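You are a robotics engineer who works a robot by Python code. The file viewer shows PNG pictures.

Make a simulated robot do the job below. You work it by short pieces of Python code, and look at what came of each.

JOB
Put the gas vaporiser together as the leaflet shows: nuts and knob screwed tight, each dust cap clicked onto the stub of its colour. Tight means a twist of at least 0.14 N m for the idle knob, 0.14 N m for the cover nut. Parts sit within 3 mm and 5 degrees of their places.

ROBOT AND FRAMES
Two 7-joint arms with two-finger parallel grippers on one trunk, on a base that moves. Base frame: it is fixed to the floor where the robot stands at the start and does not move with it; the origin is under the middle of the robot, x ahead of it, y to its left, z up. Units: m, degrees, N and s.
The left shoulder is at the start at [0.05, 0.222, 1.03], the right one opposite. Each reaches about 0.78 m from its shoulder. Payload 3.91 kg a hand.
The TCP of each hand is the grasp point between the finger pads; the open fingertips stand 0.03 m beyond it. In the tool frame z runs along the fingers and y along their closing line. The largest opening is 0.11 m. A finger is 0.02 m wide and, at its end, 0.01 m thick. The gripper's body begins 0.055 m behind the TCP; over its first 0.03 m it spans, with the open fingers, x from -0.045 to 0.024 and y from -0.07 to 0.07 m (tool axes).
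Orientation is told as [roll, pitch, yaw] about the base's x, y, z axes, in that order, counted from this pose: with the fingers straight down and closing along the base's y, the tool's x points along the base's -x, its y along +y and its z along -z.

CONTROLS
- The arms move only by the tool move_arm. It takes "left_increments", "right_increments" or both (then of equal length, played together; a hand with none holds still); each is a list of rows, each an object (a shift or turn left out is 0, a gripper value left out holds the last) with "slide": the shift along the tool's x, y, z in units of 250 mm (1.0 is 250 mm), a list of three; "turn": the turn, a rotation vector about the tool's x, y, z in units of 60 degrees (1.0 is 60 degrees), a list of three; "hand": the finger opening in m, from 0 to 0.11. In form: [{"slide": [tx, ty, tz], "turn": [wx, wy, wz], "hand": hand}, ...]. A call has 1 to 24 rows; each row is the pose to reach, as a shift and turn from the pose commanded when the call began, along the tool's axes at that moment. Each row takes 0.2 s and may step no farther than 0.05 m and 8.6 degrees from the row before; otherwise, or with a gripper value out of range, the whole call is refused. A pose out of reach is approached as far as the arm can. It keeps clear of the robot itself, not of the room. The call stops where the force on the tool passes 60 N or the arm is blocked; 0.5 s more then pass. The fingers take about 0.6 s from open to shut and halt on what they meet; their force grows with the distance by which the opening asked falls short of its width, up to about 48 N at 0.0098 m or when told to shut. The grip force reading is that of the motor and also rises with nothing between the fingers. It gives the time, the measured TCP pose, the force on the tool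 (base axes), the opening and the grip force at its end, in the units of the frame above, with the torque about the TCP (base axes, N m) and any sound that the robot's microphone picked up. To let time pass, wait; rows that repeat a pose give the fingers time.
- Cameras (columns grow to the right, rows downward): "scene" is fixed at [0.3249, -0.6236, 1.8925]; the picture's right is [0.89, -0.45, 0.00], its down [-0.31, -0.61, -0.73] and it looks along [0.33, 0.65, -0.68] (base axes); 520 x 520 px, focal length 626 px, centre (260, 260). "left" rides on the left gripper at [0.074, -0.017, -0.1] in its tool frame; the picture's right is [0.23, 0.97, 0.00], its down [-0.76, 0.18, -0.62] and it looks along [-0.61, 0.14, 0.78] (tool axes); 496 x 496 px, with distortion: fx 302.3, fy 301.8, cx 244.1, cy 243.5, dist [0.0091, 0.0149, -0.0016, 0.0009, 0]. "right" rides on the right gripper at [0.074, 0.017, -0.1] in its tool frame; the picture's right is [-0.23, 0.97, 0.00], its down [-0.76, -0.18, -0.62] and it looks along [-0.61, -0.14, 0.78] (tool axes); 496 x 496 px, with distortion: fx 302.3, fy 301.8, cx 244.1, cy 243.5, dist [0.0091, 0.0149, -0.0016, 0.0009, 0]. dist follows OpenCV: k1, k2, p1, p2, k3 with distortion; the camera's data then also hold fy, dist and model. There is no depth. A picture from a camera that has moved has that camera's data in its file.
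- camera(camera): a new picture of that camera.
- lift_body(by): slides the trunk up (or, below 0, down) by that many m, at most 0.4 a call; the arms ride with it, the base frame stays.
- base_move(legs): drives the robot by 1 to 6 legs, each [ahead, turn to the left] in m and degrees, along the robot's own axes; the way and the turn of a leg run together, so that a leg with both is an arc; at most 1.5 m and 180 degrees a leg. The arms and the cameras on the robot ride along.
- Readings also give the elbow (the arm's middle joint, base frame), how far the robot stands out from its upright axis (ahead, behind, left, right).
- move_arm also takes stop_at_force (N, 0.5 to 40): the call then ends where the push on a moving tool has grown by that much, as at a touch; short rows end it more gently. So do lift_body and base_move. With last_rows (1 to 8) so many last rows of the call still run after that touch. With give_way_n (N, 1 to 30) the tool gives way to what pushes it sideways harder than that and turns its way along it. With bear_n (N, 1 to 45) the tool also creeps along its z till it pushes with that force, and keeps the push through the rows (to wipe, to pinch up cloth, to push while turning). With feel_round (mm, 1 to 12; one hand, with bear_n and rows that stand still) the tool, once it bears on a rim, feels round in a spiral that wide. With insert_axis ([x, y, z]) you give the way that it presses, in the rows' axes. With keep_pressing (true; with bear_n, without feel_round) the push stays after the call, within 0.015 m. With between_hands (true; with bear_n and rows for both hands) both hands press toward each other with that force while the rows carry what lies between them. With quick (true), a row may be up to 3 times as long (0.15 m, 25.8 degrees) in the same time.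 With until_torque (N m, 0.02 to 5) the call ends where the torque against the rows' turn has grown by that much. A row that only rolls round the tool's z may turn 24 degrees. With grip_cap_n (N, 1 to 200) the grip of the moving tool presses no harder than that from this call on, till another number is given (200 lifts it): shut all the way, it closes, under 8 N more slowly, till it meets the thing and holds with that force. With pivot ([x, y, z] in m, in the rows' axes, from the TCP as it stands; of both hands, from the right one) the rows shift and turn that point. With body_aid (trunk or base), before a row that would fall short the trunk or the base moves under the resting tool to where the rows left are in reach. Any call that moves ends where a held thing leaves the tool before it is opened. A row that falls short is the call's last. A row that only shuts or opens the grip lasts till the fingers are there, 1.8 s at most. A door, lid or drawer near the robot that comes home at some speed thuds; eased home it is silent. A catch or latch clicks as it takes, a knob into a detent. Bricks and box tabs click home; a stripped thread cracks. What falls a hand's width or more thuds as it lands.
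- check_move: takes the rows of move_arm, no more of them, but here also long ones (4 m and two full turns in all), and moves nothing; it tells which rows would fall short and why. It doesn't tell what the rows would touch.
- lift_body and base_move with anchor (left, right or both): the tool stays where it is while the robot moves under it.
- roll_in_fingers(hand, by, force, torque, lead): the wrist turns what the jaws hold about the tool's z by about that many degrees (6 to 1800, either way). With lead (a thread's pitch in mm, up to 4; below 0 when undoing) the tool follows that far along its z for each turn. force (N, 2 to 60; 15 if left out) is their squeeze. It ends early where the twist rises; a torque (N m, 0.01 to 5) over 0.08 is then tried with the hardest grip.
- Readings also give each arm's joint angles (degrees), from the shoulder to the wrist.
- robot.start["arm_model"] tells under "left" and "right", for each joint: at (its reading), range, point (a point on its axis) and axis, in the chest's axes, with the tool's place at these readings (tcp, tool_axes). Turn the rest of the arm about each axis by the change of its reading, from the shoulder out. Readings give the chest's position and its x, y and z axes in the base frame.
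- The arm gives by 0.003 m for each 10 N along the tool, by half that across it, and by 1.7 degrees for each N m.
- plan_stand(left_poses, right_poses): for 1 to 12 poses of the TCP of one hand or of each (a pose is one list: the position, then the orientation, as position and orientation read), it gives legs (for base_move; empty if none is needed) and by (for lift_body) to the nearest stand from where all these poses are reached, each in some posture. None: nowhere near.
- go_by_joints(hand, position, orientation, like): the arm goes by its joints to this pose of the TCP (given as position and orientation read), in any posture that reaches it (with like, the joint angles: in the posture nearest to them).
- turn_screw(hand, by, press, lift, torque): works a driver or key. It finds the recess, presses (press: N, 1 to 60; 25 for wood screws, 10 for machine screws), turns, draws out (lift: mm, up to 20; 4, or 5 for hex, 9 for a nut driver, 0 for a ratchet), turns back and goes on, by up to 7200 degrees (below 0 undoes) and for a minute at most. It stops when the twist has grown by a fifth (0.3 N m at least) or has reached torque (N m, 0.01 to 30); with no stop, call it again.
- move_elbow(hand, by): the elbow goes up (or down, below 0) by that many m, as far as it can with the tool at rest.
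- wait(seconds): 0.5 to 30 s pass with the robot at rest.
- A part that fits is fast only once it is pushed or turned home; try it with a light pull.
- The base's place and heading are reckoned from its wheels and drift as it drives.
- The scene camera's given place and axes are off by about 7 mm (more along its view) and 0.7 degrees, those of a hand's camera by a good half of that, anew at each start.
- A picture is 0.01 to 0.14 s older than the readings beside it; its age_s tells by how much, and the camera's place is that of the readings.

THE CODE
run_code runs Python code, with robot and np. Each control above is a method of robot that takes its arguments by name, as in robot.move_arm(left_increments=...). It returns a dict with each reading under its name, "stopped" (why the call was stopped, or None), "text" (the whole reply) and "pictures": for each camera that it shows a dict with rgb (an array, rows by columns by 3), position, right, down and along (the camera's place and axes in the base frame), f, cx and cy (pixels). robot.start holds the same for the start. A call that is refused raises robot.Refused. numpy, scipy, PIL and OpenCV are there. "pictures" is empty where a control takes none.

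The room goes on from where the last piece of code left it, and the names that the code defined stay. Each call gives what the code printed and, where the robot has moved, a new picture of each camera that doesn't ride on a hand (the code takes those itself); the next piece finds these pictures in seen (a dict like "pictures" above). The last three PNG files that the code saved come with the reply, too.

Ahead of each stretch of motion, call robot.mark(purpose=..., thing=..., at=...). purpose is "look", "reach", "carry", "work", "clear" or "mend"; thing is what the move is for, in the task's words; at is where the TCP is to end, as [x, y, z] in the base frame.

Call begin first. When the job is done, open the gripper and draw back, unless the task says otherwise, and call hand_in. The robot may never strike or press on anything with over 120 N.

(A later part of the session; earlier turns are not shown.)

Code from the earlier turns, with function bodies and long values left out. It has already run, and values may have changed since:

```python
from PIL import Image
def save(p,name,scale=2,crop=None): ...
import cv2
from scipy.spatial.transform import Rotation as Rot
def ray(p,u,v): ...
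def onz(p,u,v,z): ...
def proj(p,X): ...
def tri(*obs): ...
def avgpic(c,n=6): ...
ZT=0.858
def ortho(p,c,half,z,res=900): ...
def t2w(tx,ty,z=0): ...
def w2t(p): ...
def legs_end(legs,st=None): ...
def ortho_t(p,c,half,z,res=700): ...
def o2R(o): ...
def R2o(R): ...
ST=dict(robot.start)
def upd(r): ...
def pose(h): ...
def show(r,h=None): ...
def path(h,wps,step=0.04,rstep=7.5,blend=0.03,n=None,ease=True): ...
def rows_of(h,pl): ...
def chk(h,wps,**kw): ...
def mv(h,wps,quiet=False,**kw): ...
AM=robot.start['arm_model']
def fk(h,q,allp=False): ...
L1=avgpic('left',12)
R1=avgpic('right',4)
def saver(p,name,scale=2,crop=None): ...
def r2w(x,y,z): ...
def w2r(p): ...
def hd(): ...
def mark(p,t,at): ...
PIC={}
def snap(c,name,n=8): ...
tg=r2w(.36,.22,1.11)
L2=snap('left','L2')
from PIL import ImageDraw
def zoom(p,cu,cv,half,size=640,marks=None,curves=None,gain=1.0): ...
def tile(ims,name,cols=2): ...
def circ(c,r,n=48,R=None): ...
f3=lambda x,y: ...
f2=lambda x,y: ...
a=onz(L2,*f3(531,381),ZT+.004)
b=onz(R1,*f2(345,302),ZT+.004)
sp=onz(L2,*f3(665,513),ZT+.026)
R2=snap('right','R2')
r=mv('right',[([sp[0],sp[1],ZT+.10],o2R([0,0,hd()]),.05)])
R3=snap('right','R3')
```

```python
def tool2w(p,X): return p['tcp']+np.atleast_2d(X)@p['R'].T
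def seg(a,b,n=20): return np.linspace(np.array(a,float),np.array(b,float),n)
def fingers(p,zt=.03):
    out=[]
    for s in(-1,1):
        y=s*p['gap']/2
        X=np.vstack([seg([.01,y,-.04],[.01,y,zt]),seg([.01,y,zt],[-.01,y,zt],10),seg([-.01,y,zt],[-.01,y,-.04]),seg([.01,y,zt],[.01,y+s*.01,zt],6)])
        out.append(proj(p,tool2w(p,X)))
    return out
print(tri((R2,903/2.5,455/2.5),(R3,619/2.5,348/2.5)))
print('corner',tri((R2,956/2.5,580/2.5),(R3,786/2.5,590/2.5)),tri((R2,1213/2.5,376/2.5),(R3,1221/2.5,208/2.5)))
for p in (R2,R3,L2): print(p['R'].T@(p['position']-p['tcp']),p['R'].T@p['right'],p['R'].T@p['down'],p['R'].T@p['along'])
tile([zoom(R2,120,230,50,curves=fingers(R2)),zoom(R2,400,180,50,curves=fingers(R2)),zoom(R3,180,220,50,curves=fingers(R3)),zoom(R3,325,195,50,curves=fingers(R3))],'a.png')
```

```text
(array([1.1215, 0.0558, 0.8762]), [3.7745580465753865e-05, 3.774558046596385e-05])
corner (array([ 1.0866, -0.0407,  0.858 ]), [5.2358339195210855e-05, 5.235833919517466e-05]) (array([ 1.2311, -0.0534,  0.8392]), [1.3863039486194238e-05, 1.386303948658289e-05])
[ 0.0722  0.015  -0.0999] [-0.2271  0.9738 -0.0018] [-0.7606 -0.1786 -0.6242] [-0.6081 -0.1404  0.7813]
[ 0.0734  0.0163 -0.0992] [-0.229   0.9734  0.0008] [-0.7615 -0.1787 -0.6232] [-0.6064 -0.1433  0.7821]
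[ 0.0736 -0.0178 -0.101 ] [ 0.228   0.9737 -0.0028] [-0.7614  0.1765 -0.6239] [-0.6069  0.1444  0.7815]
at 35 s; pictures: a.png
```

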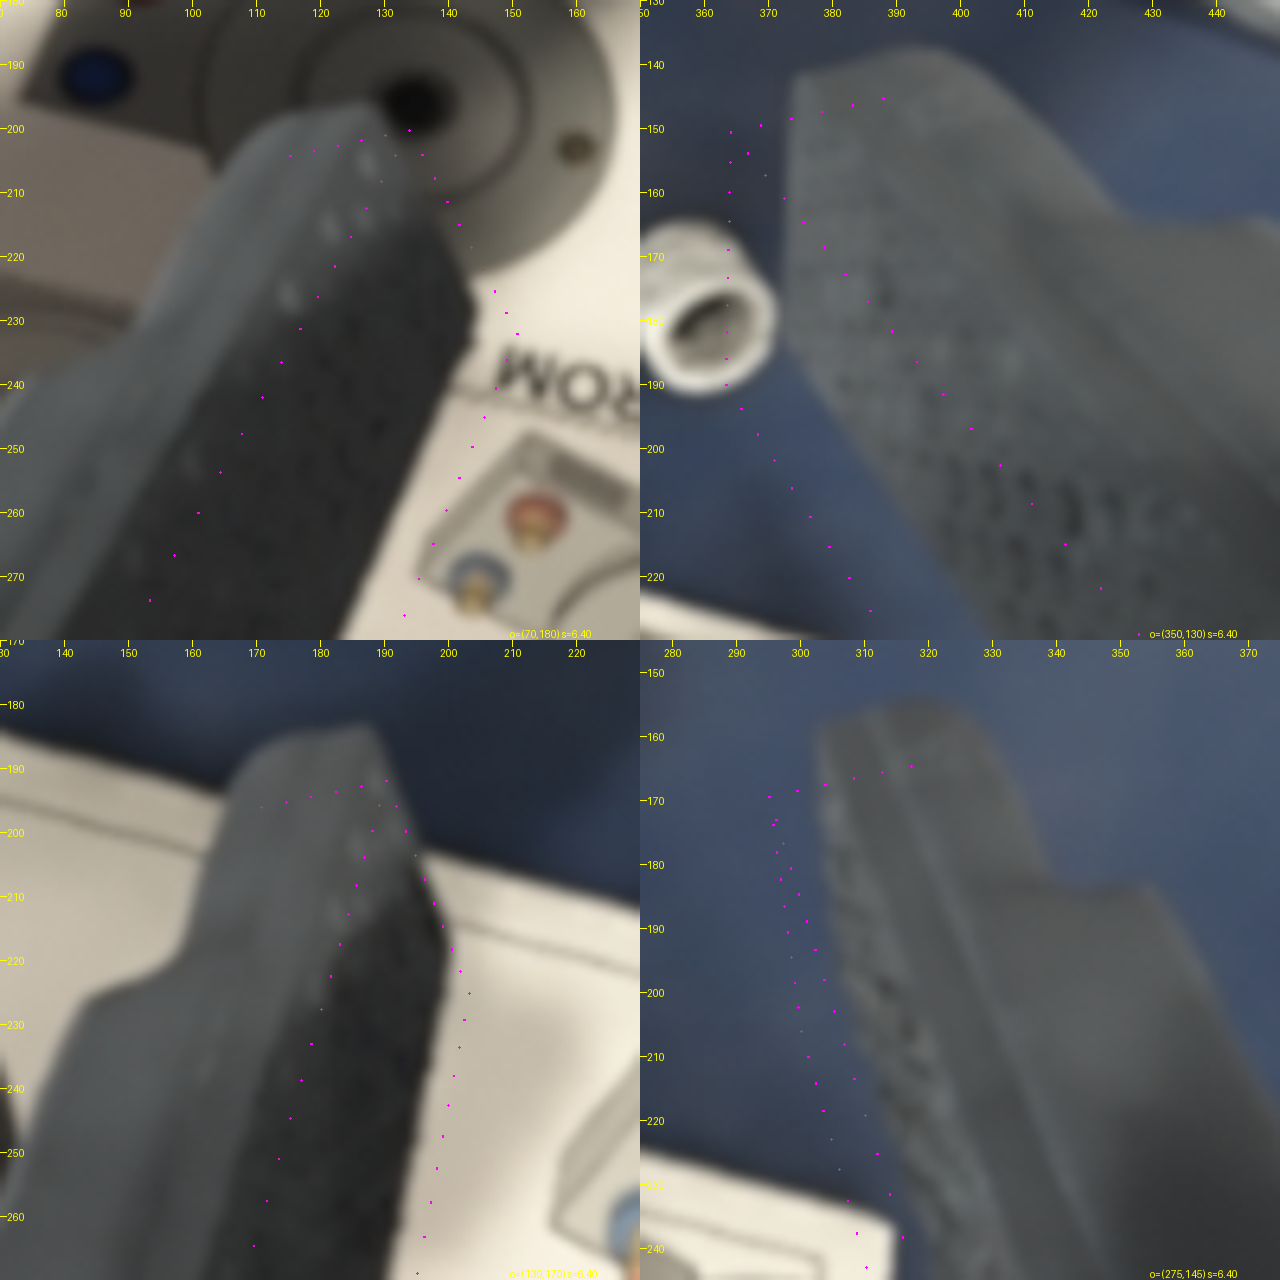

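```python
from scipy.optimize import least_squares
def nominal(h):
    s=1 if h=='right' else -1;a=np.radians(13.18)*s;b=np.radians(38.58)
    Rz=Rot.from_euler('z',a).as_matrix()
    M=Rz@np.array([[0,1,0],[-np.cos(b),0,-np.sin(b)],[-np.sin(b),0,np.cos(b)]]).T
    return Rz@np.array([.0758,0,-.1]),M
NOM={h:nominal(h) for h in('left','right')}
CAL={'left':np.zeros(6),'right':np.zeros(6)}
def toolpose(p):
    raw=p.get('raw',p);m,M=NOM[p['cam']]
    Rc=np.c_[raw['right'],raw['down'],raw['along']];U,_,Vt=np.linalg.svd(Rc);Rt=U@Vt@M.T
    return raw['position']-Rt@m,Rt
def cal(p,c=None):
    if p['cam']=='scene': return p
    c=CAL[p['cam']] if c is None else c;m,M=NOM[p['cam']];t,Rt=toolpose(p)
    q=dict(p);q['raw']=p.get('raw',p);Rc=Rt@M@cv2.Rodrigues(np.array(c[3:6],float))[0]
    q.update(tcp=t,R=Rt,position=t+Rt@(m+c[:3]),right=Rc[:,0],down=Rc[:,1],along=Rc[:,2]);return q
FR=[(.11,-1,1,129.5,195.3),(.11,-1,-1,145,229),(.11,1,1,374,141.5),(.11,1,-1,372.3,183),(.05,-1,1,188,183),(.05,-1,-1,200.5,218),(.05,1,1,302.5,157.5)]
ZTIP=.028
def res(x):
    q=cal(R2,x[:6]);e=[proj(q,tool2w(q,[sx*x[6],sy*g/2,ZTIP]))[0]-[u,v] for g,sy,sx,u,v in FR]
    return np.r_[np.ravel(e)/.5,x[3:6]/np.radians(.35)]
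s=least_squares(res,np.r_[np.zeros(6),.01]);print(s.x[:3]*1000,np.degrees(s.x[3:6]),s.x[6],s.fun.round(1))
CAL['right']=s.x[:6]
R2,R3=cal(R2),cal(R3)
sp,e=tri((R2,903/2.5,455/2.5),(R3,619/2.5,348/2.5));print(sp,e,R3['tcp'],R2o(R3['R']))
print('corner',tri((R2,956/2.5,580/2.5),(R3,786/2.5,590/2.5)))
tile([zoom(R3,248,133,32,curves=[proj(R3,circ(sp,.0105)),proj(R3,circ(sp,.0075)),proj(R3,circ(sp-[0,0,.026],.0105)),proj(R3,circ(sp-[0,0,.026],.0075))]),zoom(R2,358,178,20,curves=[proj(R2,circ(sp,.0105)),proj(R2,circ(sp-[0,0,.026],.0105))])],'a.png')
```

```text
[-8.7302 -4.0234  4.5907] [0.2186 0.0278 0.0079] 0.009573504266948172 [-3.9  1.1  0.5 -0.6  0.5  0.3  0.8  0.1  2.2 -1.   3.8 -1.3 -3.6  1.1
  0.6  0.1  0. ]
[1.1137 0.052  0.871 ] [0.00025862369953042944, 0.0002586236995307152] [1.1111 0.0501 0.9571] [  -0.1368    0.2451 -129.6614]
corner (array([ 1.0791, -0.0438,  0.8533]), [0.00034360784725620476, 0.0003436078472561141])
at 35 s; pictures: a.png
```

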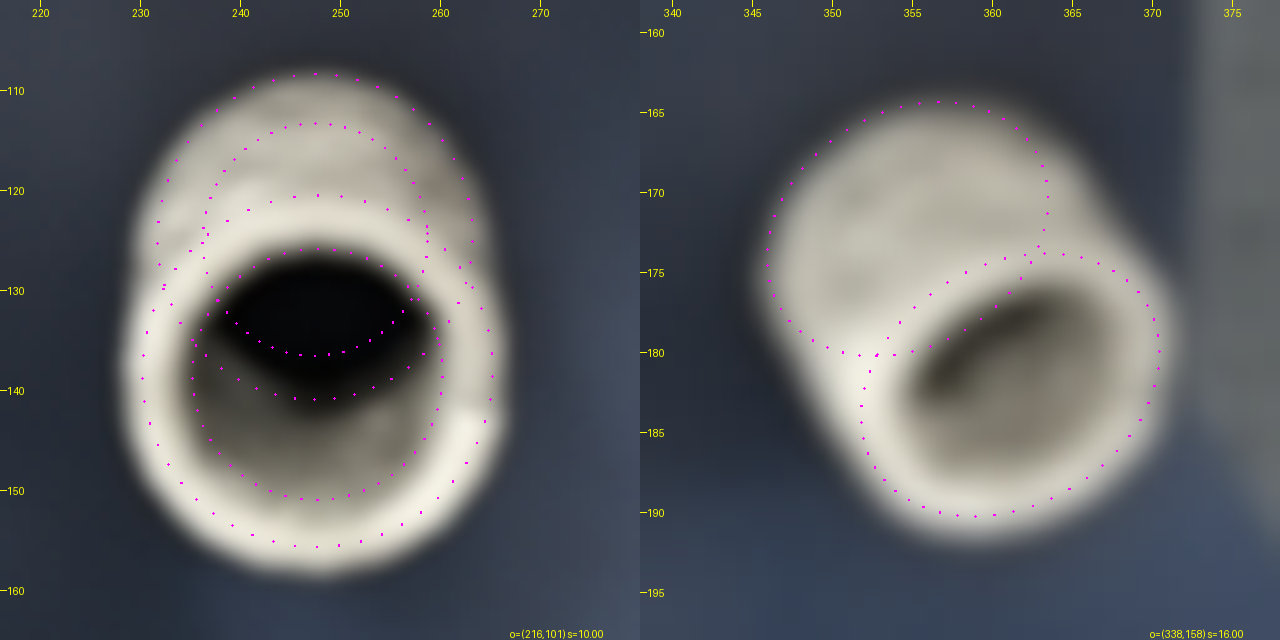

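```python
ZTIP=.03
def res(x):
    q=cal(R2,x[:6]);e=[proj(q,tool2w(q,[sx*x[6],sy*(g/2+x[7]),x[8]]))[0]-[u,v] for g,sy,sx,u,v in FR]
    return np.r_[np.ravel(e)/.5,x[3:6]/np.radians(.35),x[:3]/.004,(x[8]-.03)/.003]
s=least_squares(res,np.r_[np.zeros(6),.01,0,.03]);print(s.x[:3]*1000,np.degrees(s.x[3:6]),s.x[6:],s.fun.round(1))
CAL['right']=s.x[:6]
R2,R3=cal(R2),cal(R3)
sp,e=tri((R2,361.2,182.2),(R3,247.6,139.3));print(sp,e,R3['tcp'],R2o(R3['R']))
print('corner',tri((R2,956/2.5,580/2.5),(R3,786/2.5,590/2.5)))
tile([zoom(R3,248,133,32,curves=[proj(R3,circ(sp,.0115)),proj(R3,circ(sp,.008)),proj(R3,circ(sp-[0,0,.026],.0115)),proj(R3,circ(sp-[0,0,.026],.008))]),zoom(R2,358,178,20,curves=[proj(R2,circ(sp,.0115)),proj(R2,circ(sp-[0,0,.026],.0115))])],'a.png')
```

```text
[-6.1463 -3.4251  1.264 ] [ 0.1534 -0.0376  0.0284] [0.0099 0.0018 0.0293] [-2.3  1.   2.1 -0.8 -0.4  0.4 -0.   0.2 -0.8 -0.2  1.1 -0.8  0.6  0.1
  0.4 -0.1  0.1 -1.5 -0.9  0.3 -0.2]
[1.1152 0.0535 0.8744] [2.085490789810118e-05, 2.085490789760707e-05] [1.1111 0.0501 0.9571] [  -0.1368    0.2451 -129.6614]
corner (array([ 1.0803, -0.043 ,  0.8558]), [0.000232888932383547, 0.00023288893238367954])
at 35 s; pictures: a.png
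```

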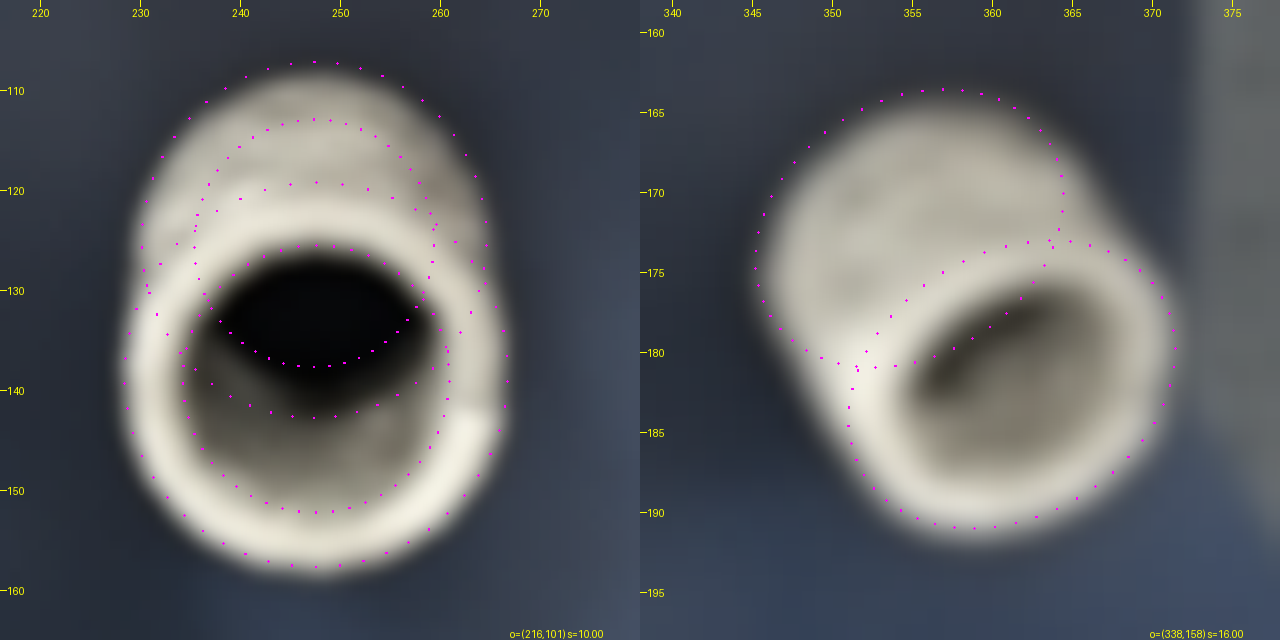

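```python
def pose(h):
    p=dict(robot.camera(camera=h)['pictures'][h]);p['cam']=h
    return toolpose(p)
def snap(c,name,n=8):
    rs=[robot.camera(camera=c) for i in range(n)]
    p=dict(rs[-1]['pictures'][c]);p['rgb']=np.mean([q['pictures'][c]['rgb'].astype(float) for q in rs],0).round().astype(np.uint8)
    p['cam']=c
    if c!='scene': p['gap']=ST[c+'_finger_gap']
    p['base']=list(ST['robot x, y, heading'])
    p=cal(p);PIC[name]=p;return p
def fingers(p,zt=.0295):
    out=[]
    for s in(-1,1):
        y=s*(p['gap']/2+.00175)
        X=np.vstack([seg([.01,y,-.04],[.01,y,zt]),seg([.01,y,zt],[-.01,y,zt],10),seg([-.01,y,zt],[-.01,y,-.04]),seg([.01,y,zt],[.01,y+s*.01,zt],6)])
        out.append(proj(p,tool2w(p,X)))
    return out
def grip(h,g,cap=None,**kw):
    if cap is not None: kw['grip_cap_n']=cap
    r=upd(robot.move_arm(**{h+'_increments':[{'hand':g}]},**kw));brief(r,h);return r
def brief(r,h):
    t,R=pose(h)
    print('t',r['clock'],'tcp',t,R2o(R).round(2),'F',r[h+'_wrist_force'],'M',r[h+'_moment'],'gap',r[h+'_finger_gap'],r[h+'_finger_force'],'q',r[h+'_joint angles'],'stop',r['stopped'])
    for l in r['text'].split('\n'):
        if not l.startswith(('clock','left_pos','left_ori','left_wrist_force:','left_moment','left_finger','left_joint','left_elbow','right_pos','right_ori','right_wrist_force:','right_moment','right_finger','right_joint','right_elbow','trunk travel','robot x','stands out','chest')): print('   ',l)
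def go(h,wps,**kw):
    r=mv(h,wps,quiet=True,**kw);brief(r,h);return r
ZT=.851
tg=np.array([sp[0],sp[1],.888]);mark('reach','spring',tg)
r=go('right',[(tg+[0,0,.03],o2R([0,0,-129.6])),(tg,)],step=.03)
R4=snap('right','R4')
zoom(R4,250,200,80,800,curves=fingers(R4)+[proj(R4,circ(sp,.0115)),proj(R4,circ(sp,.008)),proj(R4,circ(sp-[0,0,.0235],.0115))]).save('a.png')
```

```text
t 36.0 tcp [1.1193 0.0514 0.9044] [  -0.67   -0.9  -129.55] F [0.9, -0.2, 28.2] M [0.69, 0.59, -0.03] gap 0.0505 0.1 q [104.0, 11.3, -99.7, 72.2, -75.9, 88.0, -120.5] stop None
    right joints allow a turn about the tool's z of: [310.0, -50.0]
at 36 s; pictures: scene, a.png
```

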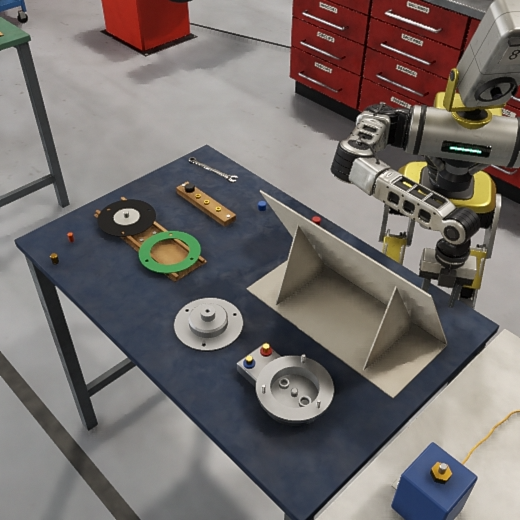

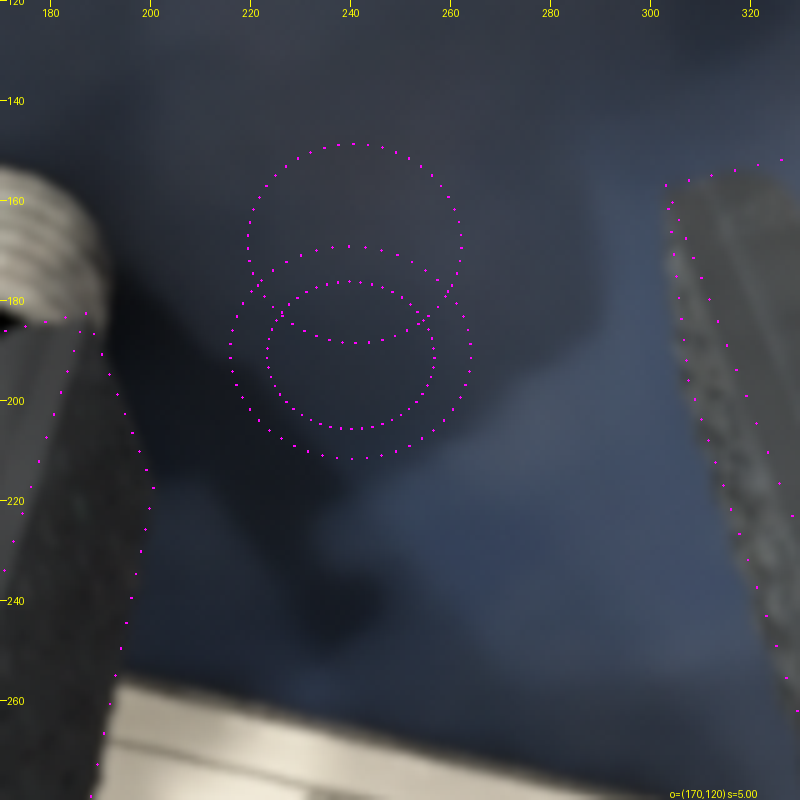

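```python
show(r)
print(proj(R4,[1.0803,-.043,.8558]),proj(R3,[1.0803,-.043,.8558]))
print(R4['raw']['position'],R3['raw']['position'],R4['raw']['along'],R3['raw']['along'])
save(R4,'a.png',2.5,(0,0,496,340))
```

```text
clock: 36.0
left_position: [1.3963, 0.0052, 1.1105]
left_orientation: [0.1, 0.1, -129.8]
left_wrist_force: [-0.1, -0.7, -0.3]
left_moment: [0.0, 0.01, 0.0]
left_finger_gap: 0.1097
left_finger_force: 0.0
left_joint angles: [-29.6, 135.9, 62.9, 98.4, 132.9, -102.8, 48.5]
left_elbow: [1.6718, 0.028, 1.2241]
right_position: [1.1185, 0.054, 0.9042]
right_orientation: [-0.8, -0.9, -129.6]
right_wrist_force: [0.9, -0.2, 28.2]
right_moment: [0.69, 0.59, -0.03]
right_finger_gap: 0.0505
right_finger_force: 0.1
right_joint angles: [104.0, 11.3, -99.7, 72.2, -75.9, 88.0, -120.5]
right_elbow: [1.0411, 0.3288, 1.0998]
right joints allow a turn about the tool's z of: [310.0, -50.0]
trunk travel left (down, up): [-0.273, 0.21]
robot x, y, heading: [1.4607, 0.4251, -129.5]
chest position: [1.4598, 0.4239, 1.0312]
[[320.6329 286.1186]] [[314.4585 235.6868]]
[1.1815 0.0977 1.003 ] [1.1714 0.0954 1.0574] [-0.5111 -0.3811 -0.7704] [-0.4963 -0.3729 -0.784 ]
at 36 s; pictures: a.png
```

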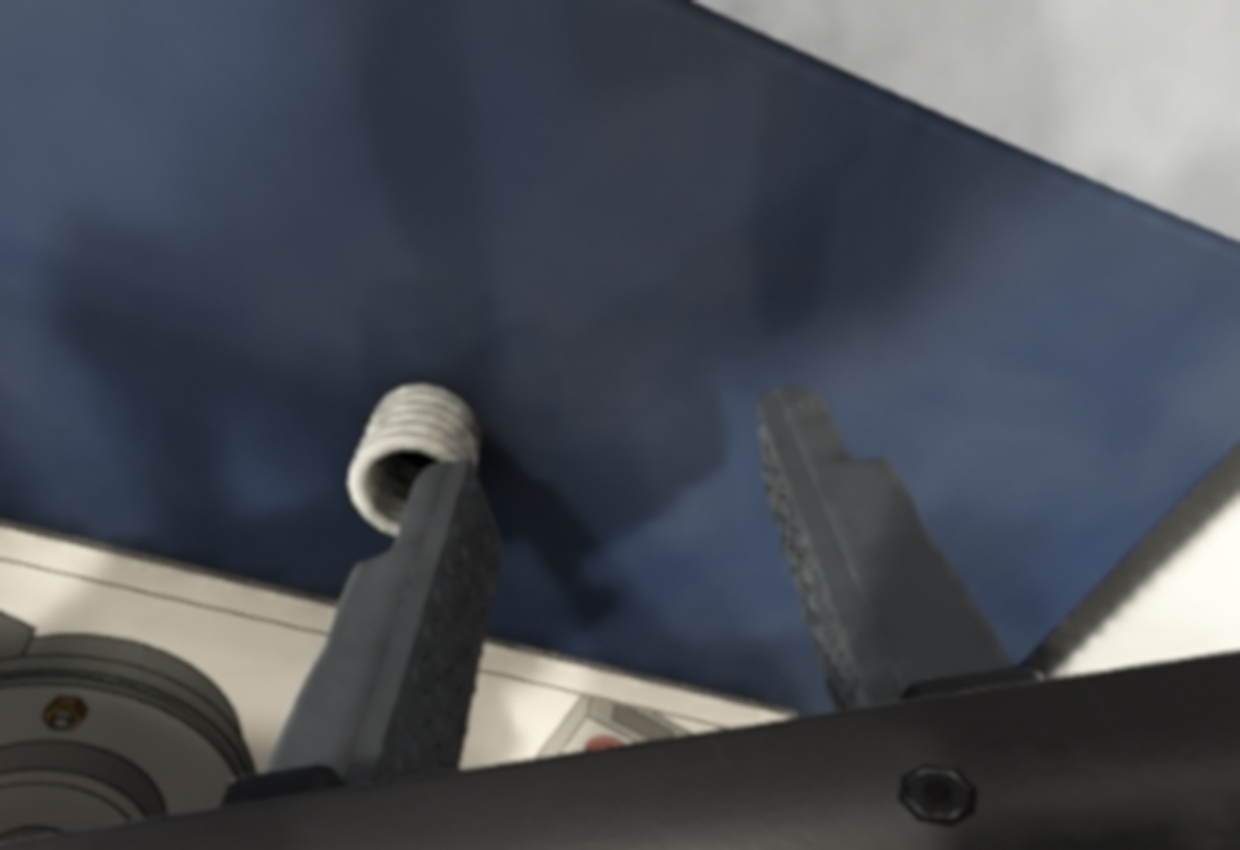

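```python
t,R=pose('right')
print(rows_of('right',path('right',[(t+[0,0,.015],),(t+[0,0,.028],)],step=.015)))
mark('mend','spring',[sp[0],sp[1],.916])
r=go('right',[(t+[0,0,.028],)],step=.015)
R5=snap('right','R5')
zoom(R5,200,190,80,800,curves=fingers(R5)).save('a.png')
```

```text
[{'slide': [-0.0004381980640146719, -0.0003294289633865053, -0.027994632682262093], 'turn': [0.0, 0.0, 0.0]}, {'slide': [-0.0013145941920439661, -0.000988286890159546, -0.08398389804678583], 'turn': [0.0, 0.0, 0.0]}, {'slide': [-0.0017527922551196062, -0.0013177158528401727, -0.11197853066905986], 'turn': [0.0, 0.0, 0.0]}]
t 37.0 tcp [1.1166 0.0537 0.9173] [   0.18   -0.43 -129.55] F [0.5, -0.2, 0.4] M [0.03, 0.0, 0.06] gap 0.0505 0.0 q [105.1, 12.0, -98.6, 72.2, -74.6, 89.2, -120.9] stop None
    right joints allow a turn about the tool's z of: [310.0, -50.0]
at 37 s; pictures: scene, a.png
```

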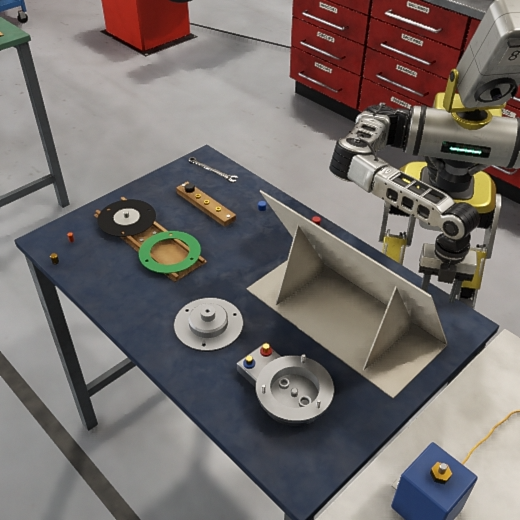

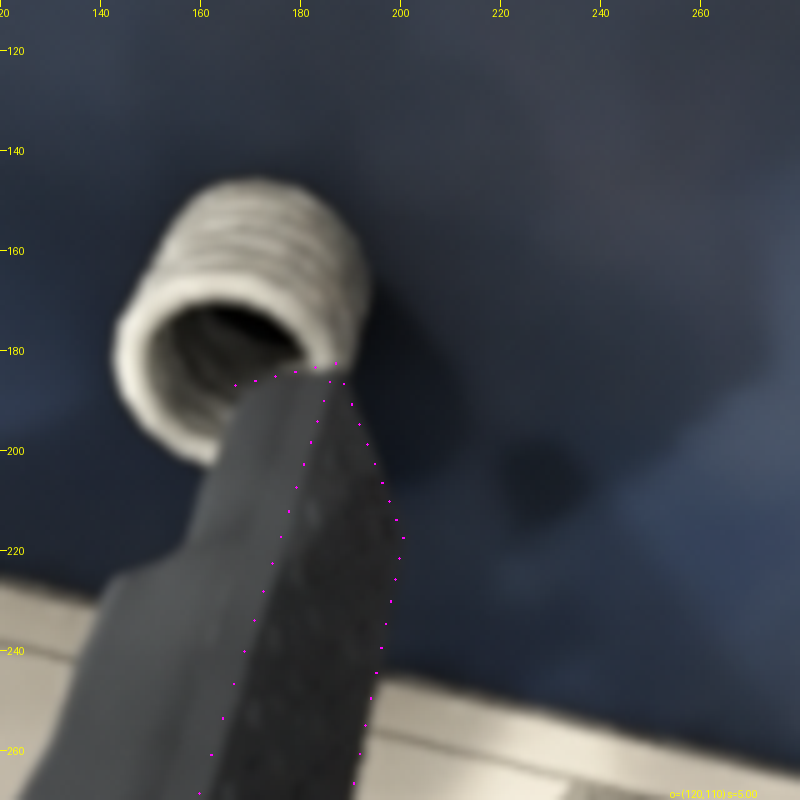

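```python
sp2=onz(R5,166,183.5,.8744);print(sp2,sp2-sp,w2t(sp2))
tg=np.array([sp2[0],sp2[1],.888]);mark('mend','spring',tg)
r=go('right',[(tg+[0,0,.024],o2R([0,0,-129.6]))],step=.025)
R6=snap('right','R6',4)
tile([zoom(p,220,190,90,640,curves=fingers(p)+[proj(p,circ(sp2,.0115)),proj(p,circ(sp2,.008)),proj(p,circ(sp2-[0,0,.0235],.0115))]) for p in (R5,R6)],'a.png')
```

```text
[1.088  0.0848 0.8744] [-0.0272  0.0314  0.    ] [ 0.5504 -0.8252  0.8744]
t 37.9 tcp [1.0889 0.0855 0.9108] [   0.08    0.01 -129.5 ] F [-1.2, 0.7, -0.1] M [-0.01, -0.02, -0.03] gap 0.0505 0.1 q [105.0, 19.8, -98.9, 79.4, -75.4, 89.0, -121.7] stop None
    right joints allow a turn about the tool's z of: [310.0, -50.0]
at 38 s; pictures: scene, a.png
```

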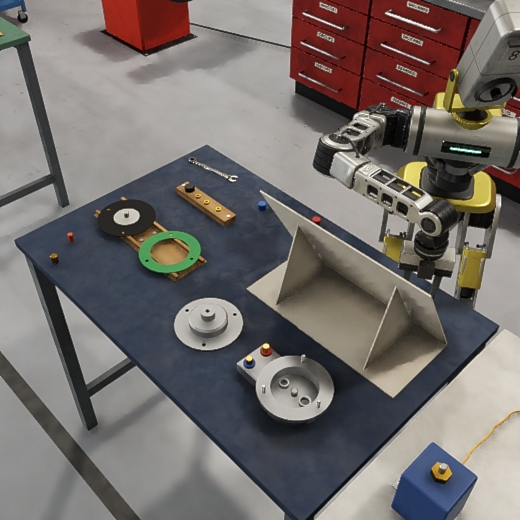

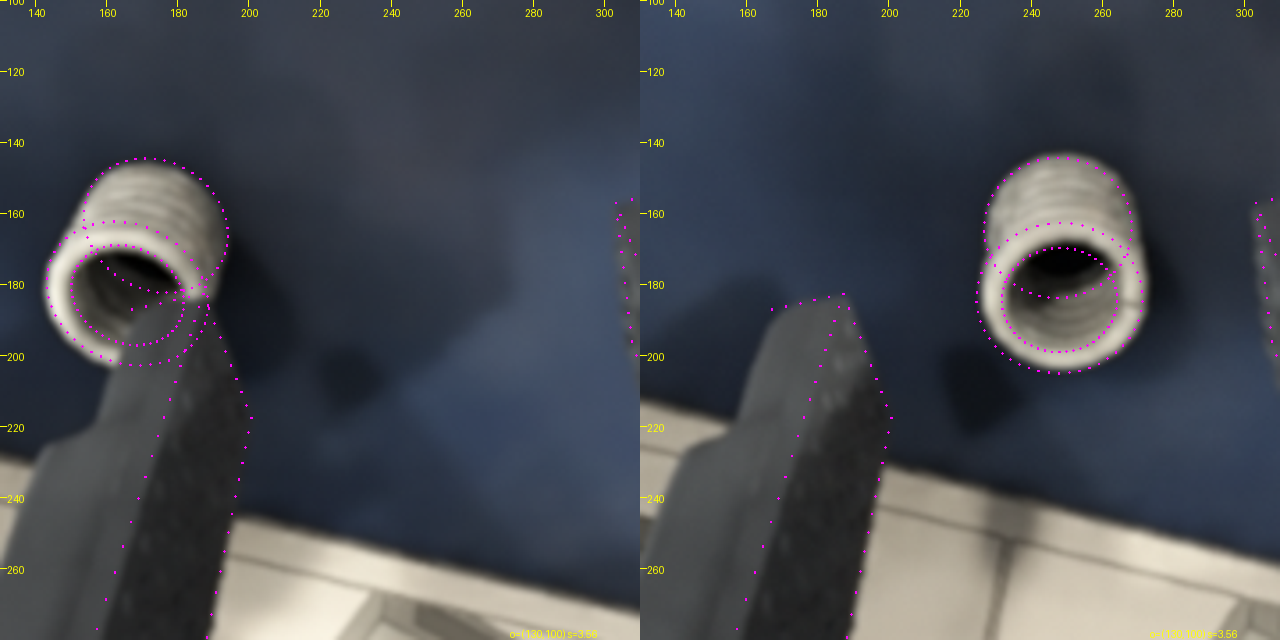

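```python
sp2=onz(R6,248.8,182.8,.8744);tg=np.array([sp2[0],sp2[1],.889]);mark('reach','spring',tg)
r=go('right',[(tg,)],step=.012,stop_at_force=5)
if not r['stopped']:
    r=grip('right',0.0,15)
R7=snap('right','R7',4)
zoom(R7,245,200,70,800,curves=fingers(R7)+[proj(R7,circ(sp2,.0112)),proj(R7,circ(sp2,.008)),proj(R7,circ(sp2-[0,0,.0235],.0112))]).save('a.png')
```

```text
t 39.1 tcp [1.09   0.084  0.8897] [   0.14    0.12 -129.54] F [-0.8, 0.5, 0.1] M [-0.05, 0.02, 0.04] gap 0.0505 0.1 q [103.6, 19.8, -100.8, 80.2, -76.2, 86.3, -121.2] stop None
    right joints allow a turn about the tool's z of: [310.0, -50.0]
t 41.7 tcp [1.09   0.084  0.8897] [   0.14    0.12 -129.54] F [0.0, 0.7, -1.2] M [0.03, 0.05, 0.0] gap 0.0206 11.7 q [103.6, 19.8, -100.8, 80.2, -76.2, 86.3, -121.3] stop None
    left_mean force: [0.07, -0.04, -0.03]
    right_mean force: [0.03, -0.16, 0.1]
    right joints allow a turn about the tool's z of: [310.0, -50.0]
at 42 s; pictures: scene, a.png
```

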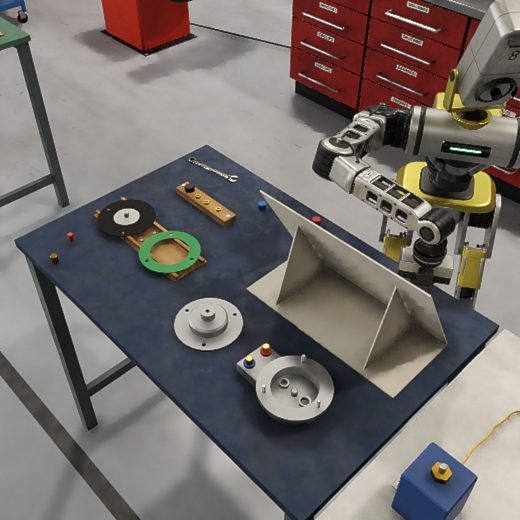

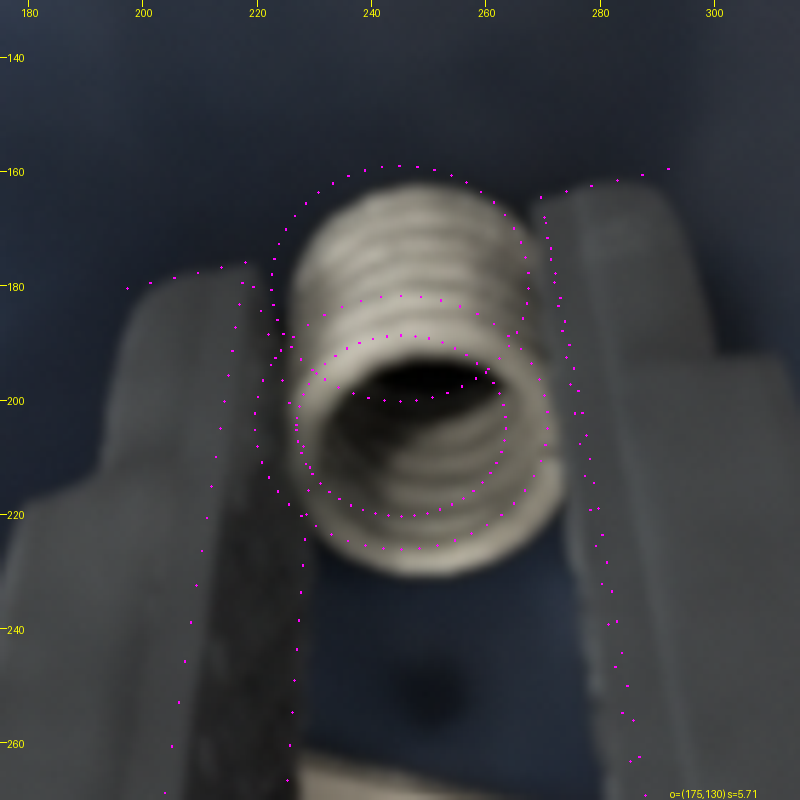

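```python
SH={'left':np.array([.05,.2222,0]),'right':np.array([.05,-.2222,0])}
for j4 in (2,10,20,30,45,60,144):
    q=list(AM['left']['at']);q[3]=j4;print(j4,np.linalg.norm(fk('left',q,True)[2][5]-SH['left']).round(4),end='; ')
print()
TP={'valve':(.095,-.087),'filter':(.024,-.126),'gasket':(.233,-.315),'diaph':(.236,-.132),'cover':(.158,-.542),'n3':(.427,-.27),'knob':(.423,-.162),'blue':(.527,-.333),'red':(.584,-.475),'body':(.151,-.807),'farstud':(.16,-.868)}
for bt,by,h in [(-.22,-.5,-45),(-.21,-.52,-55),(-.22,-.55,-35),(-.21,-.5,-65)]:
    c,s=np.cos(np.radians(h)),np.sin(np.radians(h));M=np.array([[c,-s],[s,c]])
    sl=np.array([bt,by])+M@SH['left'][:2];sr=np.array([bt,by])+M@SH['right'][:2]
    print((bt,by,h),'L',sl,'right->body',np.linalg.norm(sr-TP['body']).round(3))
    print('   ',{k:(float(np.linalg.norm(v-sl).round(3)),int(np.degrees(np.arctan2(*(v-sl)[::-1]))-h)) for k,v in TP.items()})
```

```text
2 0.5863; 10 0.5869; 20 0.5837; 30 0.5761; 45 0.5564; 60 0.5272; 144 0.2192; 
(-0.22, -0.5, -45) L [-0.0275 -0.3782] right->body 0.506
    {'valve': (0.316, 112), 'filter': (0.257, 123), 'gasket': (0.268, 58), 'diaph': (0.361, 88), 'cover': (0.247, 3), 'n3': (0.467, 58), 'knob': (0.5, 70), 'blue': (0.556, 49), 'red': (0.619, 36), 'body': (0.464, -22), 'farstud': (0.524, -24)}
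(-0.21, -0.52, -55) L [ 0.0007 -0.4335] right->body 0.528
    {'valve': (0.359, 129), 'filter': (0.308, 140), 'gasket': (0.261, 82), 'diaph': (0.382, 107), 'cover': (0.191, 20), 'n3': (0.457, 75), 'knob': (0.502, 87), 'blue': (0.536, 65), 'red': (0.585, 50), 'body': (0.403, -13), 'farstud': (0.463, -14)}
(-0.22, -0.55, -35) L [-0.0516 -0.3967] right->body 0.46
    {'valve': (0.343, 99), 'filter': (0.281, 109), 'gasket': (0.296, 51), 'diaph': (0.391, 77), 'cover': (0.255, 0), 'n3': (0.495, 49), 'knob': (0.529, 61), 'blue': (0.582, 41), 'red': (0.64, 27), 'body': (0.458, -28), 'farstud': (0.517, -30)}
(-0.21, -0.5, -65) L [ 0.0125 -0.4514] right->body 0.567
    {'valve': (0.374, 142), 'filter': (0.326, 152), 'gasket': (0.259, 96), 'diaph': (0.39, 120), 'cover': (0.171, 33), 'n3': (0.452, 88), 'knob': (0.502, 100), 'blue': (0.528, 77), 'red': (0.572, 62), 'body': (0.382, -3), 'farstud': (0.442, -5)}
at 42 s; pictures: none, as the robot has not moved
```

```python
def virt(stn,txy,z,yaw,pitch=0):
    bt,by,h=stn;c,s=np.cos(np.radians(h)),np.sin(np.radians(h));d=np.array(txy)-[bt,by]
    return r2w(c*d[0]+s*d[1],-s*d[0]+c*d[1],z),o2R([0,pitch,yaw-h+hd()])
def chk2(h,poses):
    r=robot.check_move(**{h+'_increments':rows_of(h,[(p[0],p[1],None) for p in poses])});print(r['text'])
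for stn in [(-.22,-.52,-40)]:
    V=lambda k,z,y,p=0:virt(stn,TP[k],z,y,p)
    chk2('left',[V('gasket',1.0,0),V('valve',1.0,0),V('valve',.89,0),V('valve',1.0,0),V('gasket',1.0,0),V('body',1.0,0),V('body',.91,0)])
    chk2('left',[V('gasket',1.0,0),V('filter',1.0,0),V('filter',.89,0),V('filter',1.0,0),V('gasket',1.0,0),V('body',1.0,0),V('body',.91,0)])
    chk2('left',[V('cover',1.0,0),V('cover',.91,0),V('cover',1.0,0),V('knob',1.0,0),V('knob',.9,0),V('knob',1,0),V('farstud',1,0),V('farstud',.93,0)])
    chk2('left',[V('blue',1.0,0,-15),V('blue',.89,0,-15),V('red',1,0,-25),V('red',.89,0,-25)])
```

```text
left hand would fall short: row 2, 3, 4, 5, 6, 7 (row 2: joint 2, 6 at its end (1 is at the shoulder); short by 0.094 m and 0.0 degrees; another posture of the arm reaches the last pose; with body_aid the robot looks for a place from which the rows are in reach)
left hand would fall short: row 2, 3, 4, 5, 6, 7 (row 2: joint 2, 6 at its end (1 is at the shoulder); short by 0.133 m and 0.0 degrees; another posture of the arm reaches the last pose; with body_aid the robot looks for a place from which the rows are in reach)
left hand would fall short: row 7, 8 (row 7: joint 1, 2 at its end (1 is at the shoulder); short by 0.17 m and 0.0 degrees; the last pose is in reach with the trunk moved by -0.15 m; with body_aid the robot looks for a place from which the rows are in reach)
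every row is in reach
at 42 s; pictures: scene
```

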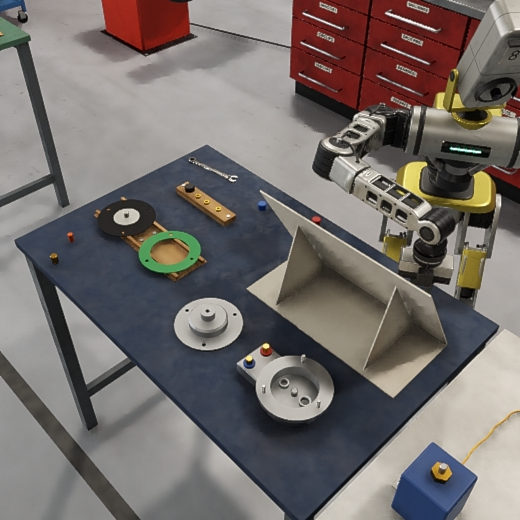

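```python
def fkj(h,q):
    m=AM[h];R=np.eye(3);t=np.zeros(3);P_=[];A_=[]
    for i in range(7):
        p=np.array(m['point'][i]);a=np.array(m['axis'][i]);a=a/np.linalg.norm(a);P_.append(R@p+t);A_.append(R@a)
        Ri=cv2.Rodrigues(a*np.radians(q[i]-m['at'][i]))[0];t=t+R@(p-Ri@p);R=R@Ri
    x=R@np.array(m['tcp'])+t;P_=np.array(P_);A_=np.array(A_)
    return x,R@np.array(m['tool_axes']).T,P_,np.r_[np.cross(A_,x-P_).T,A_.T]
def ik(h,x,Rt,q,it=40):
    q=np.array(q,float)
    for k in range(it):
        p,R,P_,J=fkj(h,q);e=np.r_[x-p,cv2.Rodrigues(Rt@R.T)[0].ravel()]
        if np.abs(e).max()<2e-4: return q,P_,J
        d=np.degrees(J.T@np.linalg.solve(J@J.T+1e-5*np.eye(6),e));q+=d*min(1,25/np.abs(d).max())
    return None
def family(h,x,Rt):
    """all postures along the self-motion; returns list of (q, elbow)"""
    rng=np.array(AM[h]['range']);s=None
    for seed in ([110,30,-90,80,100,-90,0],[20,120,0,90,120,-100,0],[60,60,-60,70,100,-90,0]):
        s=ik(h,x,Rt,seed)
        if s and 7<s[0][3]%360<180: break
        s=None
    if not s: return []
    out=[];nv=None
    for k in range(110):
        q,P_,J=s
        for a in (0,1):
            qq=q.copy()
            if a: qq[0]+=180;qq[1]=180-qq[1];qq[2]+=180
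            qq=(qq+180)%360-180
            if (qq[5]>0)==(h=='left'): qq[4]+=180;qq[5]*=-1;qq[6]+=180
            qq=(qq+180)%360-180
            out.append((qq,P_[3],np.minimum(qq-rng[:,0],rng[:,1]-qq)[[0,1,2,4,5]].min()))
        n=np.linalg.svd(J)[2][-1]
        if nv is not None and n@nv<0: n=-n
        nv=n;s=ik(h,x,Rt,q+9*n)
        if not s: break
    return out
def vr(stn,txy,z,yaw,zc):
    bt,by,h=stn;c,s=np.cos(np.radians(h)),np.sin(np.radians(h));d=np.array(txy)-[bt,by]
    return np.array([c*d[0]+s*d[1],-s*d[0]+c*d[1],z-zc]),o2R([0,0,yaw-h])
for stn in [(-.22,-.52,-40),(-.22,-.56,-20)]:
  for zc in (1.03,1.15):
    print(stn,zc)
    for k in ['valve','filter','diaph','gasket','cover','knob','body','farstud']:
        F=family('left',*vr(stn,TP[k],.94,0,zc));s=f'{k:8s}'
        for fam in (0,1):
            G=[f for f in F if (f[0][1]>90)==fam and f[1][2]+zc>.98]
            if G:
                b=max(G,key=lambda f:f[2]);s+=f' | m={b[2]:4.0f} ez={b[1][2]+zc:.2f} {b[0].round().astype(int)}'
        print(s)
```

```text
(-0.22, -0.52, -40) 1.03
valve    | m=  38 ez=1.19 [ 131   36   62  117 -119  -77 -118] | m=   5 ez=1.16 [ -55  142 -118  117 -116  -81 -120]
filter   | m=  36 ez=1.20 [ 134   36   53  130 -121  -74 -133] | m=   8 ez=1.15 [ -58  138 -126  130 -116  -84 -139]
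diaph    | m=  40 ez=1.20 [ 130   23   81  106 -124  -73  -87] | m=  11 ez=1.08 [ 78 136 -69 106 102 -99  13]
gasket   | m=  17 ez=1.29 [ 153   -6  113  127 -145  -53  -48] | m=  24 ez=1.12 [ 59 123 -49 127 111 -91  50]
cover    | m=  27 ez=1.13 [ 136   63 -117  132  114  -88  104] | m=  27 ez=1.15 [-39 119  57 132 116 -85 103]
knob     | m=  34 ez=1.16 [ 124   33   98   63 -128  -81  -51] | m=  31 ez=1.15 [  9 116 -32  63 123 -84   1]
body     | m=  34 ez=1.17 [ 119   11 -113   79  122  -80  100] | m= -19 ez=1.10 [-76 166  89  79 103 -95 106]
farstud  | m=  23 ez=1.11 [107   0 -99  57 109 -92  95] | m= -32 ez=1.10 [-77 179  88  57 102 -96  96]
(-0.22, -0.52, -40) 1.15
valve    | m=  48 ez=1.25 [ 122   46   84  121 -101  -64 -126] | m=  13 ez=1.27 [ -51  134  -98  121 -104  -59 -125]
filter   | m=  47 ez=1.24 [ 119   50   81  134  -94  -68 -145] | m=  15 ez=1.28 [ -47  132 -105  134  -98  -59 -144]
diaph    | m=  49 ez=1.24 [ 113   31   97  109 -104  -66  -96] | m=  12 ez=1.23 [ 65 135 -90 109 101 -69  12]
gasket   | m=  26 ez=1.34 [ 133    5  121  131 -112  -40  -73] | m=  30 ez=1.16 [ 85 117 -91 131  88 -84  54]
cover    | m=  35 ez=1.18 [ 105   66 -111  136   89  -80  110] | m=  20 ez=1.27 [-44 127  33 136  97 -60 109]
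knob     | m=  41 ez=1.20 [ 105   35  106   66 -112  -74  -57] | m=  42 ez=1.21 [ 19 104 -45  66 113 -73   5]
body     | m=  36 ez=1.20 [ 100   13 -108   83  102  -76  107] | m= -19 ez=1.18 [-84 166  77  83  98 -80 108]
farstud  | m=  25 ez=1.13 [ 86   2 -88  61  86 -90  99] | m= -31 ez=1.13 [-94 178  92  61  86 -90  99]
(-0.22, -0.56, -20) 1.03
valve    | m=  37 ez=1.19 [ 123   14   83  113 -119  -77 -106] | m=  15 ez=1.08 [  78  132  -67  113  103 -100    4]
filter   | m=  35 ez=1.18 [ 121   12   74  129 -119  -78 -122] | m=   3 ez=1.03 [  91  144  -67  129  105 -109    7]
diaph    | m=  31 ez=1.21 [ 129    8  103   96 -129  -71  -73] | m=  29 ez=1.15 [ 29 118 -35  96 114 -84  10]
gasket   | m=  14 ez=1.07 [ 148   82 -132  115  103 -101   51] | m=  31 ez=1.16 [ -2 116   6 115 115 -82  45]
cover    | m=  34 ez=1.17 [ 128   43 -112  121  116  -81   91] | m=  10 ez=1.17 [-52 137  68 121 116 -81  91]
knob     | m=  27 ez=1.13 [ 114   25  117   37 -132  -88  -36] | m=  13 ez=1.14 [-53 133  10  37 145 -85 -11]
body     | m=  16 ez=1.10 [105  -7 -90  66 104 -94  94]
farstud  | m=  -2 ez=1.09 [104 -25 -90  35 102 -97  80]
(-0.22, -0.56, -20) 1.15
valve    | m=  45 ez=1.26 [ 115   22  101  117 -103  -62 -113] | m=  15 ez=1.19 [ 77 132 -90 117  94 -77   4]
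filter   | m=  45 ez=1.29 [ 122   22   98  133 -100  -56 -130] | m=   0 ez=1.28 [ 57 147 -90 133  99 -58   3]
diaph    | m=  34 ez=1.25 [ 112   11  110  100 -110  -64  -82] | m=  40 ez=1.20 [ 47 107 -62 100  99 -75  15]
gasket   | m=  30 ez=1.15 [ 110   87 -115  118   89  -85   52] | m=  42 ez=1.22 [-20 105   8 118  96 -72  51]
cover    | m=  37 ez=1.19 [ 102   45 -108  124   92  -78   98] | m=   4 ez=1.27 [-59 143  50 124 101 -61  96]
knob     | m=  35 ez=1.17 [  96   22  109   43 -109  -80  -42] | m=   2 ez=1.22 [-64 135   0  43 160 -67 -15]
body     | m=  17 ez=1.13 [ 87  -6 -89  69  86 -90  96]
farstud  | m=   1 ez=1.14 [ 87 -22 -90  41  88 -89  84]
at 42 s; pictures: none, as the robot has not moved
```

```python
t,R=pose('right');tg=r2w(.37,-.2,1.04)
mark('carry','spring',tg+[0,0,.12])
r=go('right',[(t+[0,0,.05],),(tg,)])
r=upd(robot.lift_body(by=.12));print(r['stopped'],r['chest position'],r['stands out'])
R8=snap('right','R8',4)
st=ST['robot x, y, heading']
legs=[[0,107.7-360-st[2]],[.68,0],[.45*np.pi/2,90],[.54,0],[.5*np.pi/2,90],[.22,0]]
for i in range(1,7): print(w2t(legs_end(legs[:i],st)))
zoom(R8,245,200,70,600).save('a.png')
```

```text
t 43.7 tcp [1.0712 0.2663 1.0427] [   0.05   -0.02 -129.39] F [-0.1, -0.4, 0.9] M [-0.04, 0.0, 0.02] gap 0.0206 11.9 q [123.2, 49.3, -90.7, 108.1, -61.1, 105.8, -117.4] stop None
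    right joints allow a turn about the tool's z of: [310.0, -60.0]
None [1.4577, 0.4223, 1.1503] [0.413, 0.293, 0.489, 0.496]
[   1.0089   -0.6143 -252.3   ]
[   1.0089    0.0657 -252.3   ]
[   0.5589    0.5157 -162.3   ]
[   0.0189    0.5157 -162.3   ]
[ -0.4811   0.0157 -72.3   ]
[ -0.4811  -0.2043 -72.3   ]
at 46 s; pictures: scene, a.png
```

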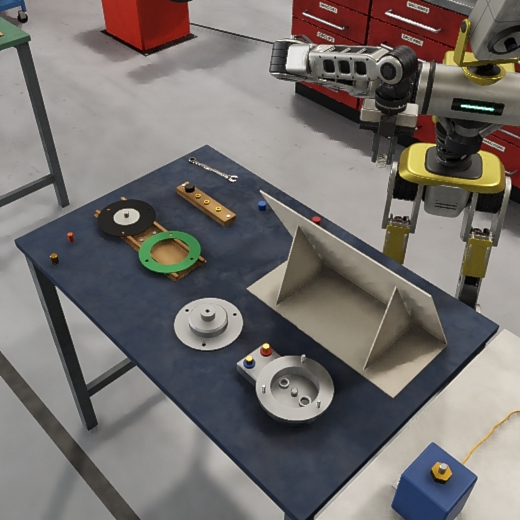

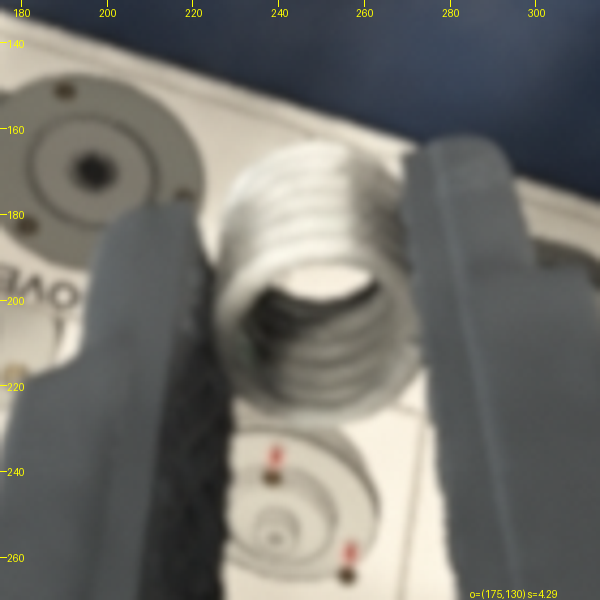

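```python
mark('carry','spring',t2w(-.68,-.57,1.16))
r=upd(robot.base_move(legs=[[float(a),float(b)] for a,b in legs]));show(r)
print(w2t(ST['robot x, y, heading']))
L3=snap('left','L3',4);R9=snap('right','R9',2);S2=snap('scene','S2',6)
save(L3,'a.png',2,(0,0,496,340));save(R9,'b.png',2,(0,0,496,340));save(S2,'c.png',2)
print(proj(S2,[ST['left_position'],ST['left_elbow']]))
```

```text
clock: 66.5
left_position: [0.2205, 0.119, 1.23]
left_orientation: [0.1, 0.2, -72.4]
left_wrist_force: [-0.1, 0.2, 0.8]
left_moment: [0.03, -0.01, -0.01]
left_finger_gap: 0.1097
left_finger_force: 0.1
left_joint angles: [-29.5, 136.0, 62.9, 98.2, 133.0, -103.0, 48.5]
left_elbow: [0.349, 0.3652, 1.344]
right_position: [-0.1734, -0.0115, 1.1623]
right_orientation: [0.0, 0.4, -72.1]
right_wrist_force: [0.0, 0.1, -0.4]
right_moment: [0.03, 0.01, 0.0]
right_finger_gap: 0.0206
right_finger_force: 11.5
right_joint angles: [123.8, 49.1, -91.7, 107.8, -60.8, 105.5, -117.6]
right_elbow: [-0.4432, 0.0514, 1.2651]
trunk travel left (down, up): [-0.392, 0.09]
robot x, y, heading: [-0.0938, 0.4033, -72.2]
chest position: [-0.0974, 0.3992, 1.1504]
cut short: leg 3, 5
[ -0.4787  -0.1625 -72.2   ]
[[-34.7241 302.5655]
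 [  3.9531 131.2436]]
at 66 s; pictures: scene, a.png, b.png, c.png
```

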